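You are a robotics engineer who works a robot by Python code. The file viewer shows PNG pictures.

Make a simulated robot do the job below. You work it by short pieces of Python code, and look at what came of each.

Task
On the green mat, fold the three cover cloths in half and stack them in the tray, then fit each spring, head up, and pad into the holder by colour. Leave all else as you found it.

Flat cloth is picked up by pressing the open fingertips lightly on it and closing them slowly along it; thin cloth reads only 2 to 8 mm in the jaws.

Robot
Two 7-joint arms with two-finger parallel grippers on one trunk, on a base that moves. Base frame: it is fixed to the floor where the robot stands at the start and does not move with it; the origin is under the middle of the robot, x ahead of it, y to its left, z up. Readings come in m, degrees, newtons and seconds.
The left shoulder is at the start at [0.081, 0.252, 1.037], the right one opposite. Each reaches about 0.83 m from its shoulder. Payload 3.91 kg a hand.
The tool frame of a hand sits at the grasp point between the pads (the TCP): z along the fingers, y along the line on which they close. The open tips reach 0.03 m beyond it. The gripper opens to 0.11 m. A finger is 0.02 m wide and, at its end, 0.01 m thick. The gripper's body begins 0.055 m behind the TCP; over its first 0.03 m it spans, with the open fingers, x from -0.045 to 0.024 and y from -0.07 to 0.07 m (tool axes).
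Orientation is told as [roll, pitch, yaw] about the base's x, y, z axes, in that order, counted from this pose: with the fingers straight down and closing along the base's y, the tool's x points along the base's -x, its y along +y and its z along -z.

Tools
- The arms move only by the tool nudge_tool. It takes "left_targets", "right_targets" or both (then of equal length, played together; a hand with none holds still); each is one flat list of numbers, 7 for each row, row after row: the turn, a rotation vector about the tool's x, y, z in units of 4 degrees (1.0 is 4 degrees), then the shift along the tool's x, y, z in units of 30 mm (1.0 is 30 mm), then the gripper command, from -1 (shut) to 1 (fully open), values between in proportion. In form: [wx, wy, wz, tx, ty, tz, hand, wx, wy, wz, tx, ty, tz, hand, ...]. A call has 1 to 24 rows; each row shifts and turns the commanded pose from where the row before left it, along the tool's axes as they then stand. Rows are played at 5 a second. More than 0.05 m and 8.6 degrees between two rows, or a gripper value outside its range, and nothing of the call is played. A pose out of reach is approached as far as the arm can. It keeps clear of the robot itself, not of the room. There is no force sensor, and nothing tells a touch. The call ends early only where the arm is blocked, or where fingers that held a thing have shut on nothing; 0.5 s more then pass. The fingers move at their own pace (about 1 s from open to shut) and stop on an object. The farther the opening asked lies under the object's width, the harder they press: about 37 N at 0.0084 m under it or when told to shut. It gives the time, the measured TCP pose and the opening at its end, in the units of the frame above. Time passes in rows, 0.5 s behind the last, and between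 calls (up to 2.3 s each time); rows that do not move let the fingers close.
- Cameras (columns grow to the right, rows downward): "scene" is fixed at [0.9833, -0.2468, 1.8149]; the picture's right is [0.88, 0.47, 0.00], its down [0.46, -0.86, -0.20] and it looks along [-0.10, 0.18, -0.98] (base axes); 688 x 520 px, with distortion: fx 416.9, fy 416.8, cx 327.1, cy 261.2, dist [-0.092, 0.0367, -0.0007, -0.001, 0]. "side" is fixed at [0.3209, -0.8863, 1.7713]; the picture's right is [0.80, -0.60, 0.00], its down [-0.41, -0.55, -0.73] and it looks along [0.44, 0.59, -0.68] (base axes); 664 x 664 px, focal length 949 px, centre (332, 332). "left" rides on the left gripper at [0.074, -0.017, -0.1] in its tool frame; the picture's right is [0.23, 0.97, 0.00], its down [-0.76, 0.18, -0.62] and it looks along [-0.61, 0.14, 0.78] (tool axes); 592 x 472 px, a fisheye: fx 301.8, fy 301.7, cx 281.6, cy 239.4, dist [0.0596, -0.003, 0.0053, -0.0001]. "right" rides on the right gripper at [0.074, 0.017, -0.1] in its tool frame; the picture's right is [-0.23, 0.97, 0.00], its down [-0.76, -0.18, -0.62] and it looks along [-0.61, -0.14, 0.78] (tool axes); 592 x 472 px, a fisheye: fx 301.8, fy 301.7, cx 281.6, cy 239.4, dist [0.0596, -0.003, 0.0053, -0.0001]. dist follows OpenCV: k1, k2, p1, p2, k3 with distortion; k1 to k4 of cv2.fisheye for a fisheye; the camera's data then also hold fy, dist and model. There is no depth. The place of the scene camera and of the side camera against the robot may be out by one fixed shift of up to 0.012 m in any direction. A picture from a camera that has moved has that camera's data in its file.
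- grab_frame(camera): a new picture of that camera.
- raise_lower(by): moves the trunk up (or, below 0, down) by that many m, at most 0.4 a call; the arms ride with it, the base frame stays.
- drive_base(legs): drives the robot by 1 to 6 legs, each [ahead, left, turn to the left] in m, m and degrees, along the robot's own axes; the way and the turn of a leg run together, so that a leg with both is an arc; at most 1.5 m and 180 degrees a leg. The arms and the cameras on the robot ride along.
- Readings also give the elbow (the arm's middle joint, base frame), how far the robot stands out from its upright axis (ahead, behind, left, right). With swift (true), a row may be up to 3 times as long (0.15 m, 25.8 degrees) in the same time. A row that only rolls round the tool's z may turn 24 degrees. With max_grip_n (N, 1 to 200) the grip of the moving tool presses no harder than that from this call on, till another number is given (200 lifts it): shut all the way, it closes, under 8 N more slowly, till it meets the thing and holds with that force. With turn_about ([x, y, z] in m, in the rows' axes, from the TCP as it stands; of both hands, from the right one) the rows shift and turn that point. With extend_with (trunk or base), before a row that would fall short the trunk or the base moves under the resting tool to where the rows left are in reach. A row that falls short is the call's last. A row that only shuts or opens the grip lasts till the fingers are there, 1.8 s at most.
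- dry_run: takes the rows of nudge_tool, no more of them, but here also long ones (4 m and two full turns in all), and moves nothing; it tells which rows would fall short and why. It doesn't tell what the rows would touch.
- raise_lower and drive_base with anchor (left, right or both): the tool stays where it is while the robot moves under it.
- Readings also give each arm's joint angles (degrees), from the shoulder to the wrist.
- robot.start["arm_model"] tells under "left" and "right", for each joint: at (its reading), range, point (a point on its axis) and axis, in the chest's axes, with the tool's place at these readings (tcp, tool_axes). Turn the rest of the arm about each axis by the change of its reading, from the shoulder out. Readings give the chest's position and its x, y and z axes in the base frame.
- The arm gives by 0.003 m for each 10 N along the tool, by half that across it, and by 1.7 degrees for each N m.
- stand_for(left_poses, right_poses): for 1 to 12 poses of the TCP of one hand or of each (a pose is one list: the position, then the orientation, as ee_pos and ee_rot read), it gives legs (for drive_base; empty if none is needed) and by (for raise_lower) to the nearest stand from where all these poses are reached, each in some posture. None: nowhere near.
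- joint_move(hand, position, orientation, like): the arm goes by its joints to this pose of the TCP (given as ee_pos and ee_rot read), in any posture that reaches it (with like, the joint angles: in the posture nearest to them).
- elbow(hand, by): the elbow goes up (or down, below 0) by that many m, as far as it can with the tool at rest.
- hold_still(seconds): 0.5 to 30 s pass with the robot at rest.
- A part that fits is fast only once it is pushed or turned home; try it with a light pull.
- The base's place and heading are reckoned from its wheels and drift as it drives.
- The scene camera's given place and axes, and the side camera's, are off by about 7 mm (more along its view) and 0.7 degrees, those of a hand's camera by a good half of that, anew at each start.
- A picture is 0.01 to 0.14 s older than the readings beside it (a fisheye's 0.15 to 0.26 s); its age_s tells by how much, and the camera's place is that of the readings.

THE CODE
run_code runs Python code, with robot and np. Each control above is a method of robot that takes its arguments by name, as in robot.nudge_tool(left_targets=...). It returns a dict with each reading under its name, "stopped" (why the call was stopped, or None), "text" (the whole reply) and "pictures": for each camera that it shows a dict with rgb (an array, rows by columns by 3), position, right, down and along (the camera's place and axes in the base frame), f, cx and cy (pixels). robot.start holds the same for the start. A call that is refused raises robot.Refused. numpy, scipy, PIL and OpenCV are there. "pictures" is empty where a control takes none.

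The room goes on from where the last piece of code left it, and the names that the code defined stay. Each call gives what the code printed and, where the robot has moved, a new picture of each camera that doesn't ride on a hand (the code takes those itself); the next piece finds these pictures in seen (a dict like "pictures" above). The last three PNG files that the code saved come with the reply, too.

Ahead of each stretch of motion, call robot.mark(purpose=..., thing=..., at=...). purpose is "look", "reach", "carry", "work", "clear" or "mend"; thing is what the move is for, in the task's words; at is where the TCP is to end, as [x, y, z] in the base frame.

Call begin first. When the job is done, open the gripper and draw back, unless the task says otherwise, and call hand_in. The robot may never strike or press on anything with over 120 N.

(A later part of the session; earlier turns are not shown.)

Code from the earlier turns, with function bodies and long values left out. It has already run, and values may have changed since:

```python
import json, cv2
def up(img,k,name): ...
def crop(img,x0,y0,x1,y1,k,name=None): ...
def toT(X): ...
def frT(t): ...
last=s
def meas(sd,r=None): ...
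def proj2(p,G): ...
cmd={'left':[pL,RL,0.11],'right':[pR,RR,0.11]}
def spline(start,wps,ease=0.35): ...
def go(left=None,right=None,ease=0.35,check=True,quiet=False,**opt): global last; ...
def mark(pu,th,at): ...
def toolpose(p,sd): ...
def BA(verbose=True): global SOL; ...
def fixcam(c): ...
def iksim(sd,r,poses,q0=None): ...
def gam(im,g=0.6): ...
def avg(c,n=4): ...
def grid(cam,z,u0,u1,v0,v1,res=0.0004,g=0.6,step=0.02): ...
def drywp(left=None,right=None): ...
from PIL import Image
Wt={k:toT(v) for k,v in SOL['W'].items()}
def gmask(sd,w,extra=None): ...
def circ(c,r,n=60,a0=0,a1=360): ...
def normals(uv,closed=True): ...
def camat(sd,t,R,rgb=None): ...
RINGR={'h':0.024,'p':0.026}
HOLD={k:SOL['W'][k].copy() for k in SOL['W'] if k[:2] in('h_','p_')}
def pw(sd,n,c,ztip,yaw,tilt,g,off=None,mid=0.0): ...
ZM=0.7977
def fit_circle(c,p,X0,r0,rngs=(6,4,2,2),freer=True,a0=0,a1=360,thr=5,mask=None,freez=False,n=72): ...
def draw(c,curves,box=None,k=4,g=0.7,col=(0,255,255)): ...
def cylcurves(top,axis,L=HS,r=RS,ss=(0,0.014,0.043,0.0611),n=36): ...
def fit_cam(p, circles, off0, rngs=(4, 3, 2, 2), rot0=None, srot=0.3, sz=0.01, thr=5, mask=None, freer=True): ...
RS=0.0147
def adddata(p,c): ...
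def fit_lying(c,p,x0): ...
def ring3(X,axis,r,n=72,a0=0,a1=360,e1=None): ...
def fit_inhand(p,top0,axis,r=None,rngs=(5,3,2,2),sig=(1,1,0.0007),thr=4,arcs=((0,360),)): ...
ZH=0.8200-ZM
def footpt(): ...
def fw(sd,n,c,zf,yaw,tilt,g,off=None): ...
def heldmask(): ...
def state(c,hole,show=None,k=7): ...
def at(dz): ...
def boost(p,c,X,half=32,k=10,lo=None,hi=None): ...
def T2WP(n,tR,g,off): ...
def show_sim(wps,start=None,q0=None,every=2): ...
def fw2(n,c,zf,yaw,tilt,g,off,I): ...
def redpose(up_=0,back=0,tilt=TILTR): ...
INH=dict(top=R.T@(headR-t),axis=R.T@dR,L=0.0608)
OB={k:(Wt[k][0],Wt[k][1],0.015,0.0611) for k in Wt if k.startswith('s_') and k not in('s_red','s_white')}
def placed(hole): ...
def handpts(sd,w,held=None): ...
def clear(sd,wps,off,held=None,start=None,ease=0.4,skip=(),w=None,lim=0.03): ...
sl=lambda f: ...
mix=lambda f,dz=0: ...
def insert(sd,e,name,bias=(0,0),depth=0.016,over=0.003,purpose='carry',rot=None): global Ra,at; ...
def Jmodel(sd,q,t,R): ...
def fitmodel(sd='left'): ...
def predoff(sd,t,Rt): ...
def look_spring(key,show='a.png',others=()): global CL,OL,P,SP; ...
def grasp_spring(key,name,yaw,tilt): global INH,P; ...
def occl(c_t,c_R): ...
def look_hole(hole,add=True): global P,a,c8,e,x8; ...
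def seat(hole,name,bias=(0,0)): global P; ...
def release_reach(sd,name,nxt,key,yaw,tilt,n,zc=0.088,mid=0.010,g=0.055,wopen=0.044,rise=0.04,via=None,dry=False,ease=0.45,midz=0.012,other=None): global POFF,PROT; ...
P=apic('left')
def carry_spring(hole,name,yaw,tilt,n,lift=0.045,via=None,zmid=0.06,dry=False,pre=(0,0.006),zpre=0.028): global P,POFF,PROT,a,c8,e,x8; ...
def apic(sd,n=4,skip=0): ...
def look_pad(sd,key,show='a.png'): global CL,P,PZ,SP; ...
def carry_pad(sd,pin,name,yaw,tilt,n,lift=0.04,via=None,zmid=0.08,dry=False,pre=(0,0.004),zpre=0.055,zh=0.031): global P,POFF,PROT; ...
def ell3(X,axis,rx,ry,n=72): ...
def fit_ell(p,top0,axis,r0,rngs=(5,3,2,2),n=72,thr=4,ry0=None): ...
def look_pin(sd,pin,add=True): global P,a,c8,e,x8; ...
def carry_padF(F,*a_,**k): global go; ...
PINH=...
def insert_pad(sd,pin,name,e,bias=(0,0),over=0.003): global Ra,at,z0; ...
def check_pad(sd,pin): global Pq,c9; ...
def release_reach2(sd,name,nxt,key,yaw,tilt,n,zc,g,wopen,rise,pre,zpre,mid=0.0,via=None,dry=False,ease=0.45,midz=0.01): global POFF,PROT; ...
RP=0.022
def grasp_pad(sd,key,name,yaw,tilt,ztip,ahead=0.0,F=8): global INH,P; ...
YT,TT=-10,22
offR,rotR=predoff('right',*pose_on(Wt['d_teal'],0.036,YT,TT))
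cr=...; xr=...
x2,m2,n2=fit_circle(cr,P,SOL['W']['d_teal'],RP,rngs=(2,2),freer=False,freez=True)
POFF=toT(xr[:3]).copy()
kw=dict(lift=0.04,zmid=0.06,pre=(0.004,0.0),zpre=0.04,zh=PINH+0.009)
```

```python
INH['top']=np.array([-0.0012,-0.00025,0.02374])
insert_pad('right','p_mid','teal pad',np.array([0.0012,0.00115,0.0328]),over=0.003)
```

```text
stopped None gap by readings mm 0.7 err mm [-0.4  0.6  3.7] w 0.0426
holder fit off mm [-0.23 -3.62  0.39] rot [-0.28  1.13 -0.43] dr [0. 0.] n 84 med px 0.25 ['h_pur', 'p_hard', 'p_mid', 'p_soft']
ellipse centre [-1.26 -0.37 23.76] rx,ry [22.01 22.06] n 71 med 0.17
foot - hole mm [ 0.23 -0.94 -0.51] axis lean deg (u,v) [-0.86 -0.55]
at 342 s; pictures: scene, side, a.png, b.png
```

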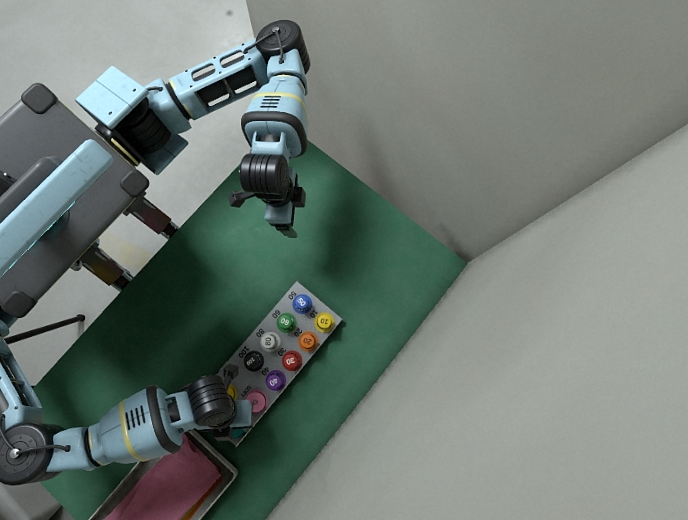

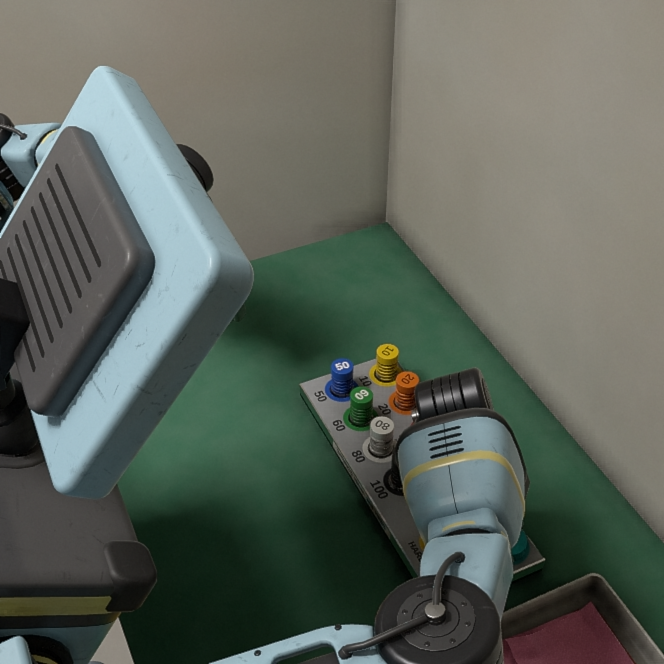

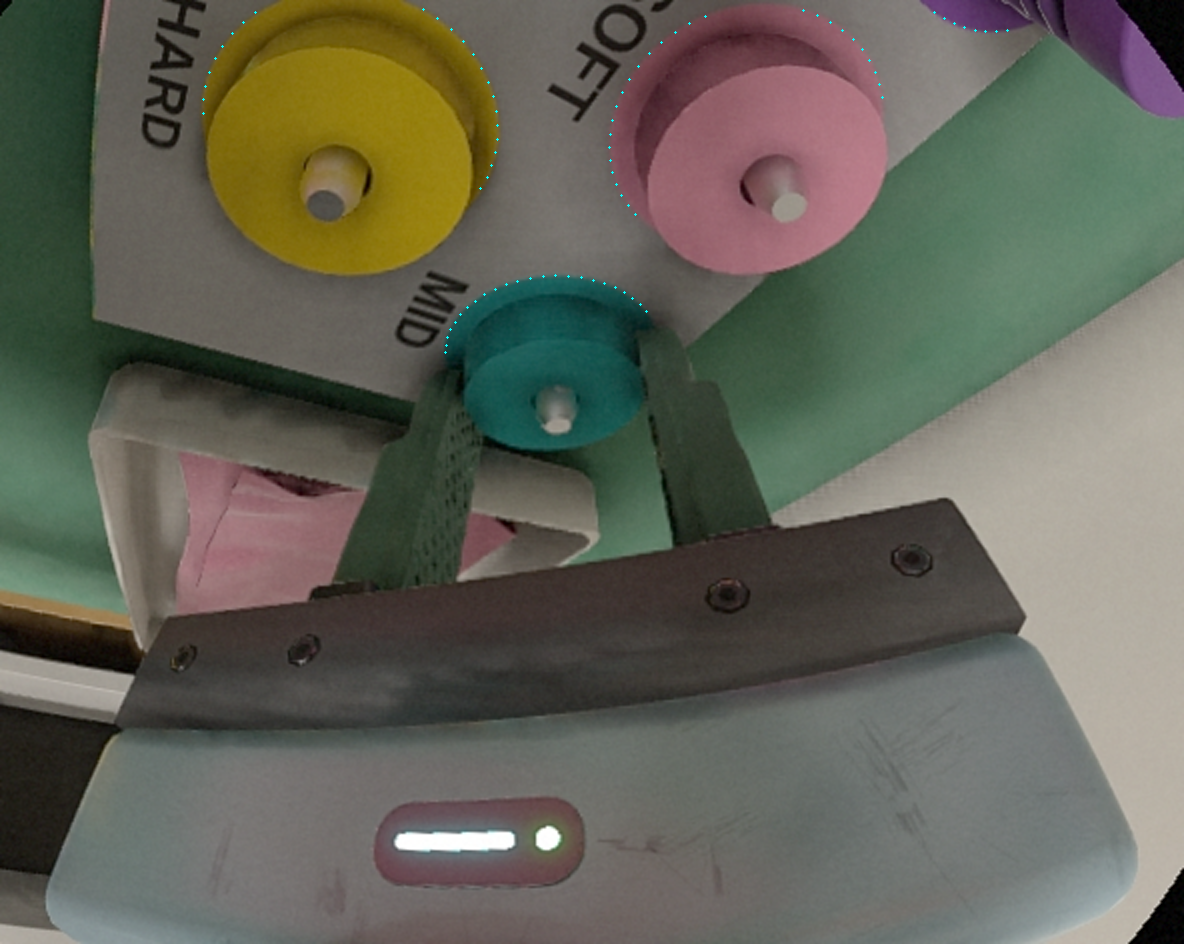

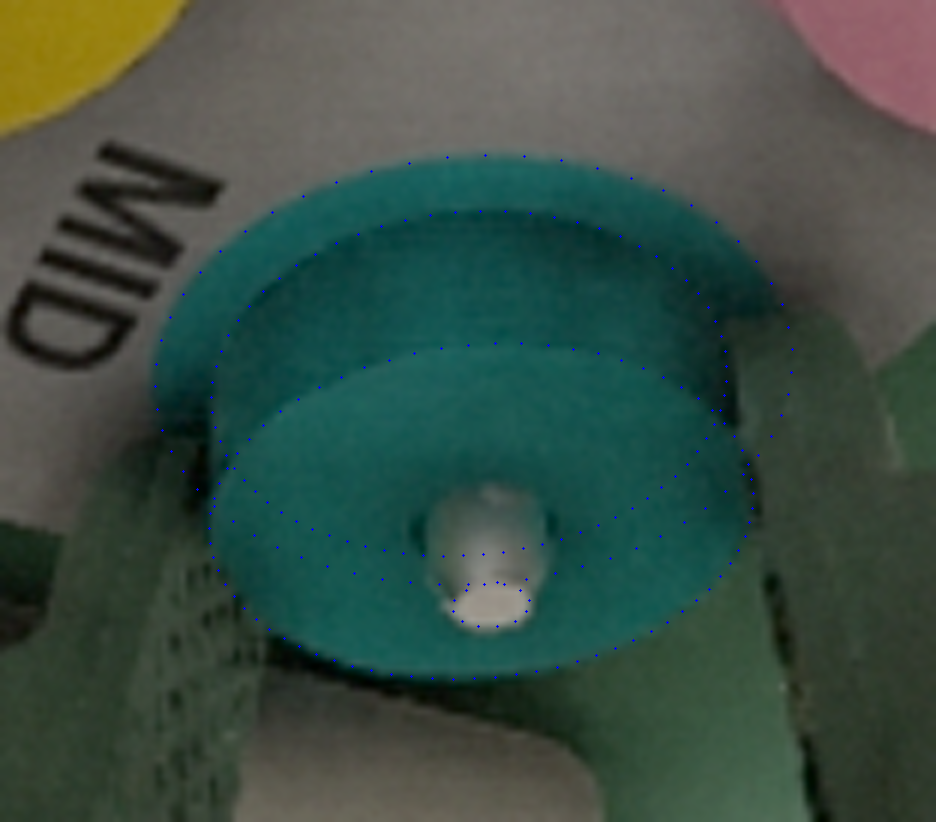

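```python
OB['on_mid']=(Wt['p_mid'][0],Wt['p_mid'][1],0.022,ZH+0.014)
Rc=cmd['right'][1]; pr=np.r_[cmd['right'][0][:2],meas('right')[0][2]-0.0003]
LR=[(3,pr+[0,0,0.05],Rc,0.056),pw('right',5,(0.88,-0.38),0.125,-30,18,0.07,POFF),pw('right',6,(0.79,-0.47),0.15,-12,14,0.09,POFF)]
clear('right',LR,POFF,start=[pr,Rc,0.056],lim=0.03)
o=iksim('right',last,spline([pr,Rc,0.056],LR,0.4)); print(o[-1][0].round(0),o[-1][1][[3,5]].round(3),'pole',min(np.hypot(x[1][2:,0]-0.30,x[1][2:,1]+0.766).min() for x in o).round(3))
tx=drywp(right=LR); print(tx); assert tx=='OK'
mark('clear','teal pad',LR[-1][1]); go(right=[(1,pr,Rc,0.0),(1,pr,Rc,0.056)],ease=1,quiet=True)
r=go(right=LR,ease=0.3)
PF=apic('right'); up(gam(PF['rgb'],0.7),2,'a.png'); PFl=apic('left'); up(gam(PFl['rgb'],0.7),2,'b.png')
sc=fixcam('scene'); sc['rgb']=np.clip(avg('scene',6),0,255).astype(np.uint8)
Image.fromarray(grid(sc,ZM+0.022,0.78,1.10,-0.72,0.10,res=0.0006,step=0.05,g=0.7)).save('c.png')
```

```text
clear: finger-on_mid 6@1, finger-holder 10@1, finger-on_soft 19@1, finger-p_mid 23@1
[ 145.   62.  -91.  124.  -85.   95. -106.] [[ 0.579 -0.713  1.104]
 [ 0.74  -0.456  1.16 ]] pole 0.284
OK
t 346.3 stopped None base [0.281, -0.2421, -12.2] chest [0.3477, -0.2586, 1.047]
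  left T [0.7557 0.1448 0.948 ] rot [-0.1, -10.1, 23.4] err mm [-1.8  0.  -0.8] deg 0.36 w 0.0905 elb [0.552 0.371 1.074] q [138.0, 69.3, -86.5, 127.6, -85.8, 100.8, -86.6]
  right T [ 0.784  -0.4641  0.9759] rot [0.2, -14.2, -23.7] err mm [-1.   1.   0.1] deg 0.41 w 0.0897 elb [ 0.579 -0.714  1.101] q [144.7, 62.1, -90.3, 124.5, -85.2, 95.4, -106.2]
at 346 s; pictures: scene, side, a.png, b.png, c.png
```

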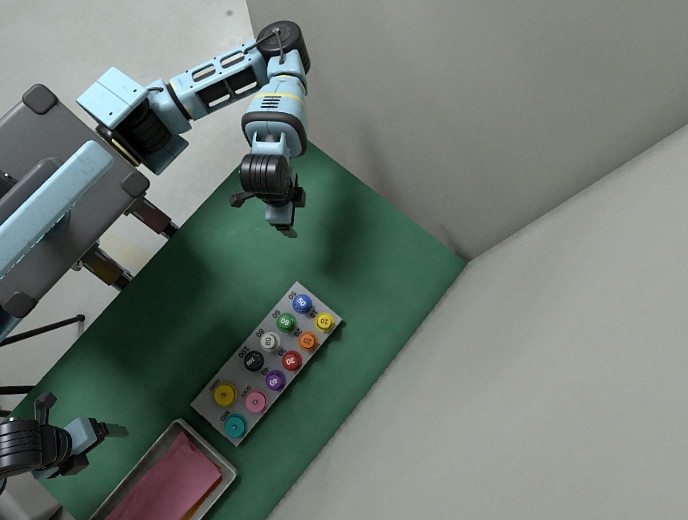

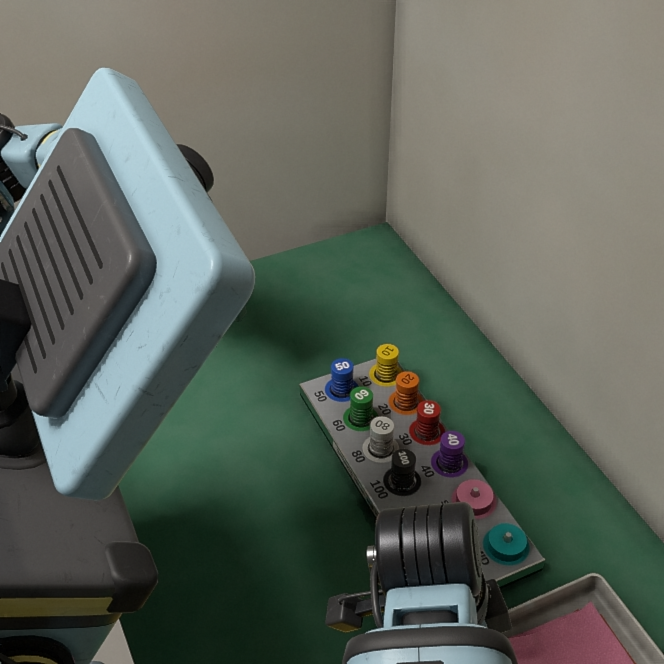

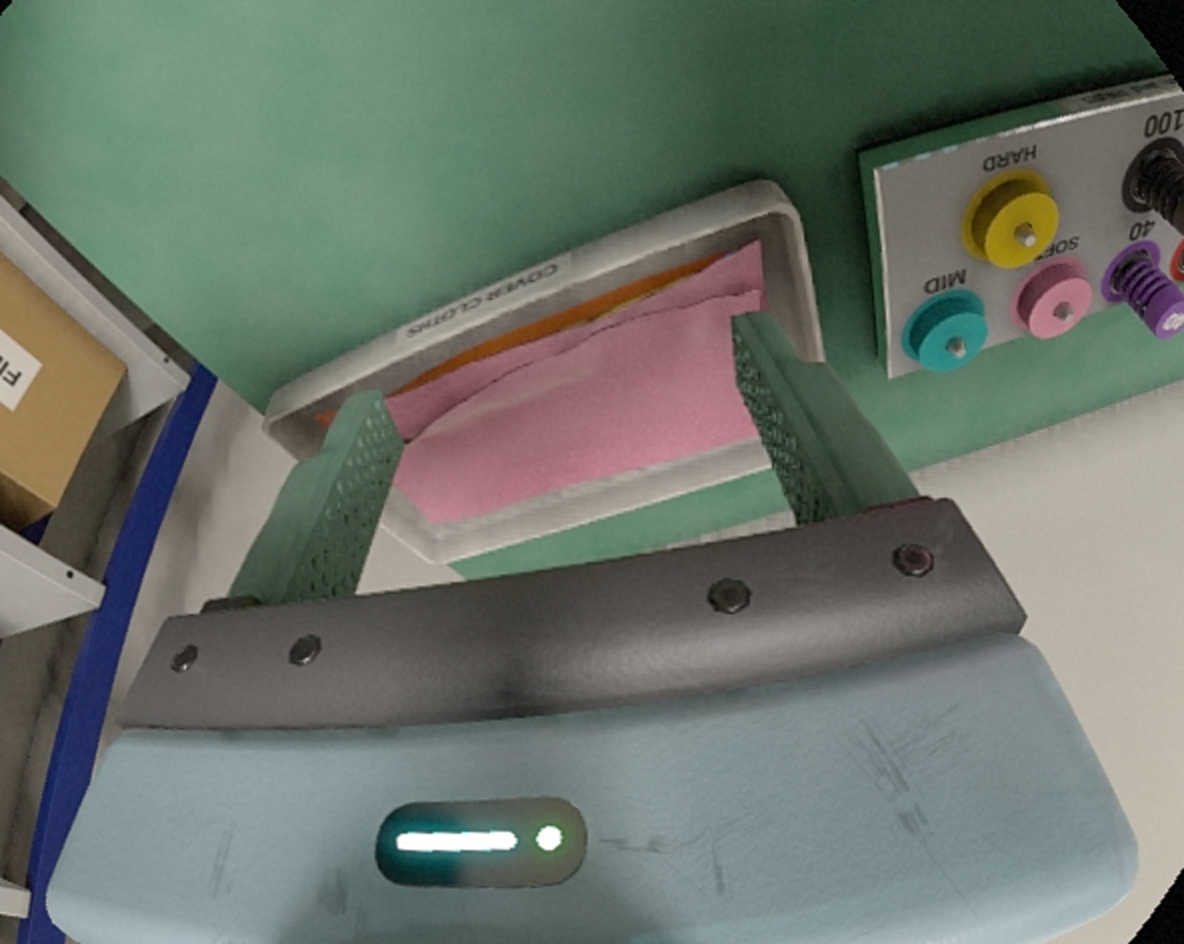

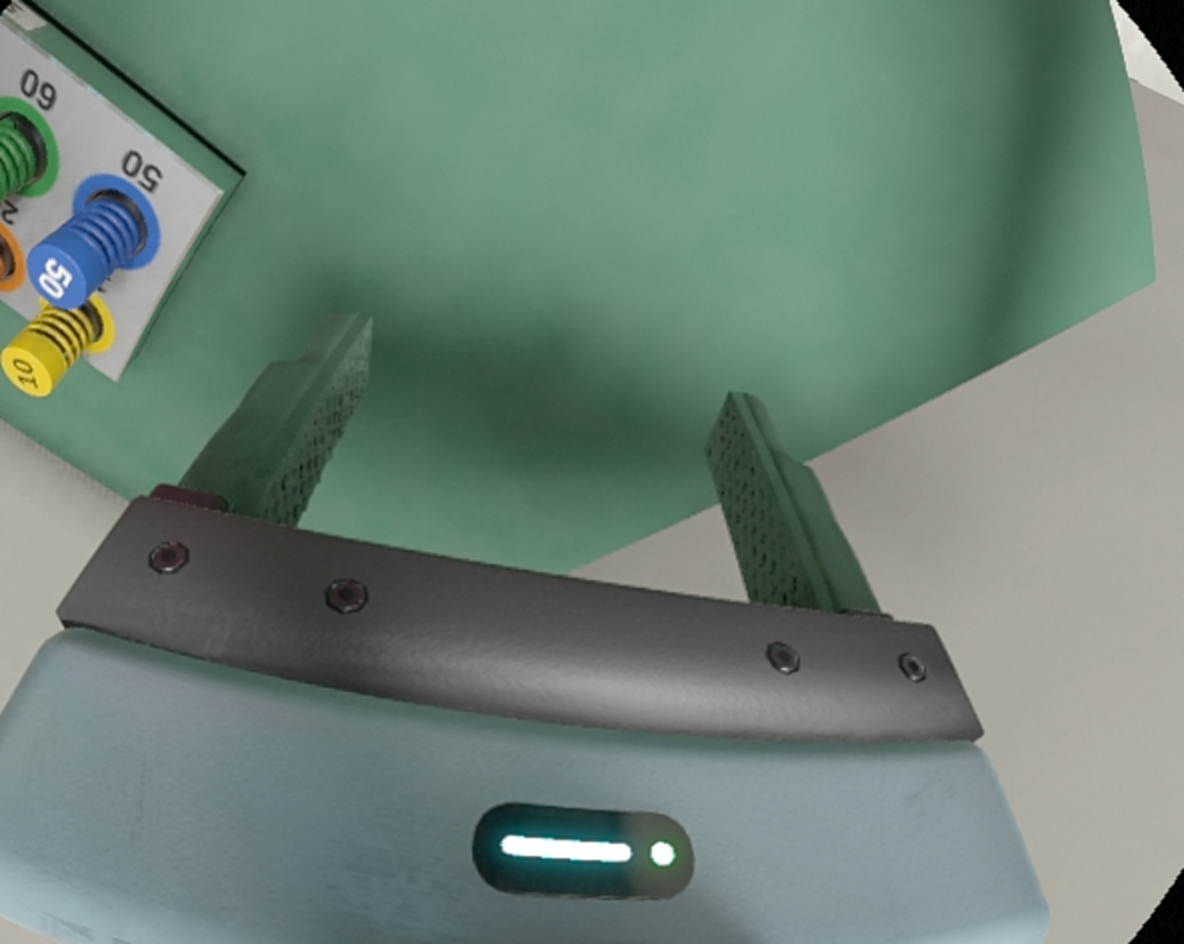

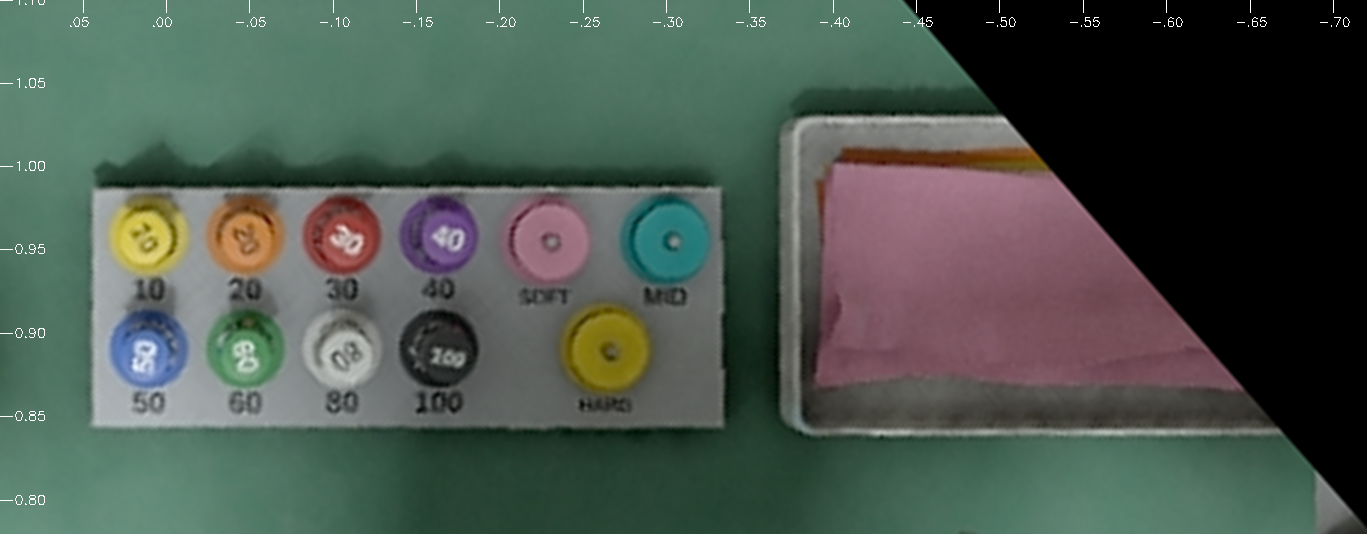

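```python
t0,R0_=toolpose(PF,'right'); cF=camat('right',t0+frT([-0.001,-0.002,0.002]),R0_,PF['rgb'])
Image.fromarray(grid(cF,ZM+0.012,0.82,1.06,-0.72,-0.34,res=0.00035,step=0.02,g=0.7)).save('a.png')
sd_=fixcam('side'); sd_['rgb']=np.clip(avg('side',6),0,255).astype(np.uint8)
cv=[circ(HOLD[k]+[0,0,0.0445],RS,20) for k in HOLD if k[0]=='h']+[circ(HOLD[k]+[0,0,0.014],RP,28) for k in('p_soft','p_mid')]
UV=np.concatenate([proj2(sd_,q) for q in cv]); im=crop(gam(sd_['rgb'],0.7),290,330,560,600,4).copy()
for a_ in UV: cv2.circle(im,tuple(((a_-[290,330])*4+1.5).round().astype(int)),1,(0,255,255),-1)
Image.fromarray(im).save('b.png')
```

```text
at 346 s; pictures: a.png, b.png
```

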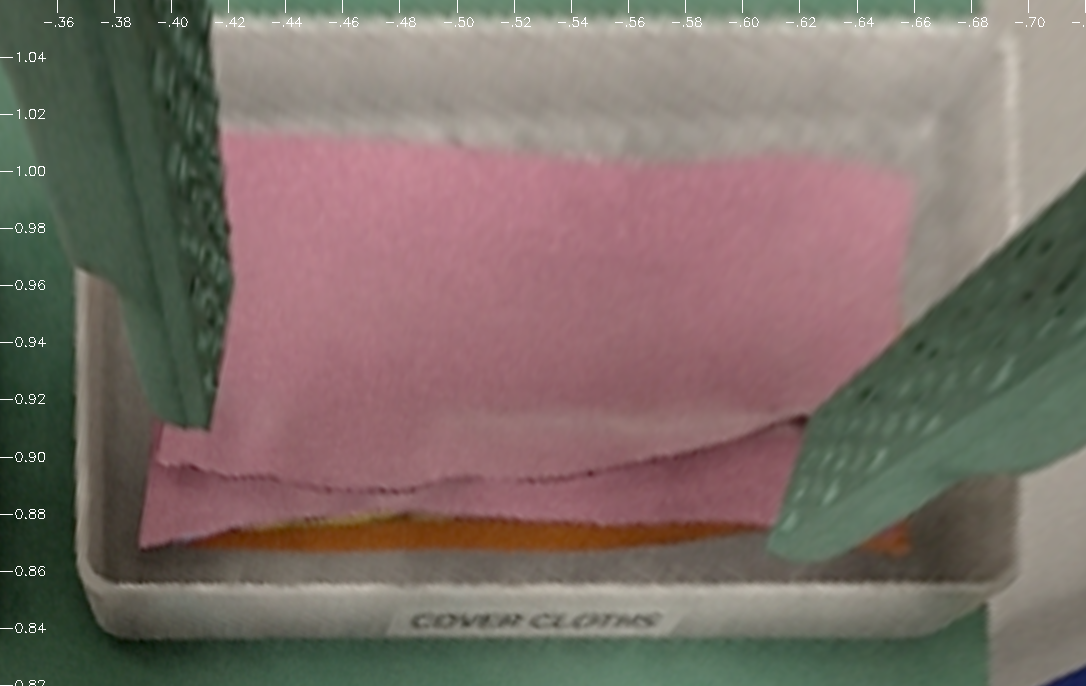

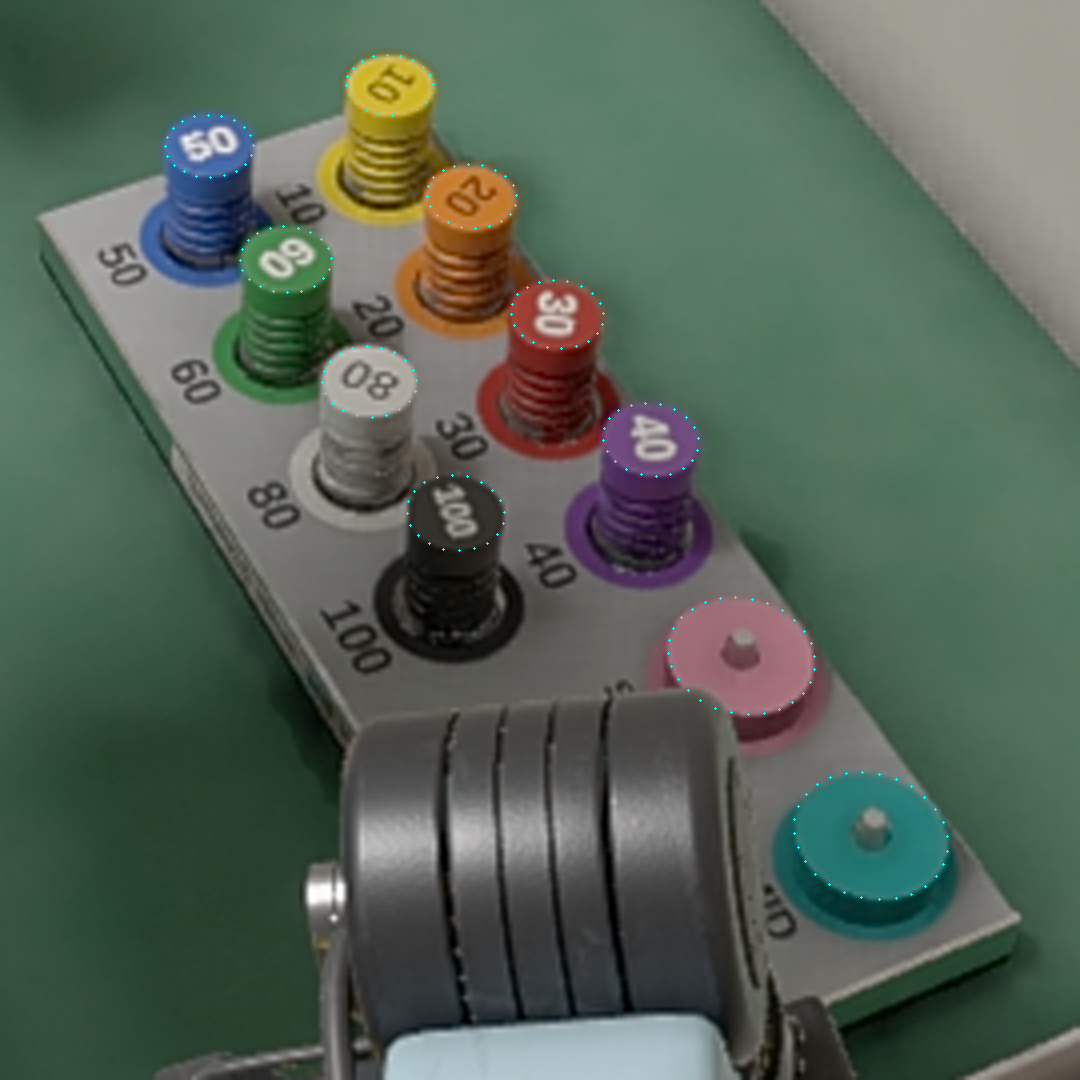

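Request:
hand_in()

```text
Handed in.
```

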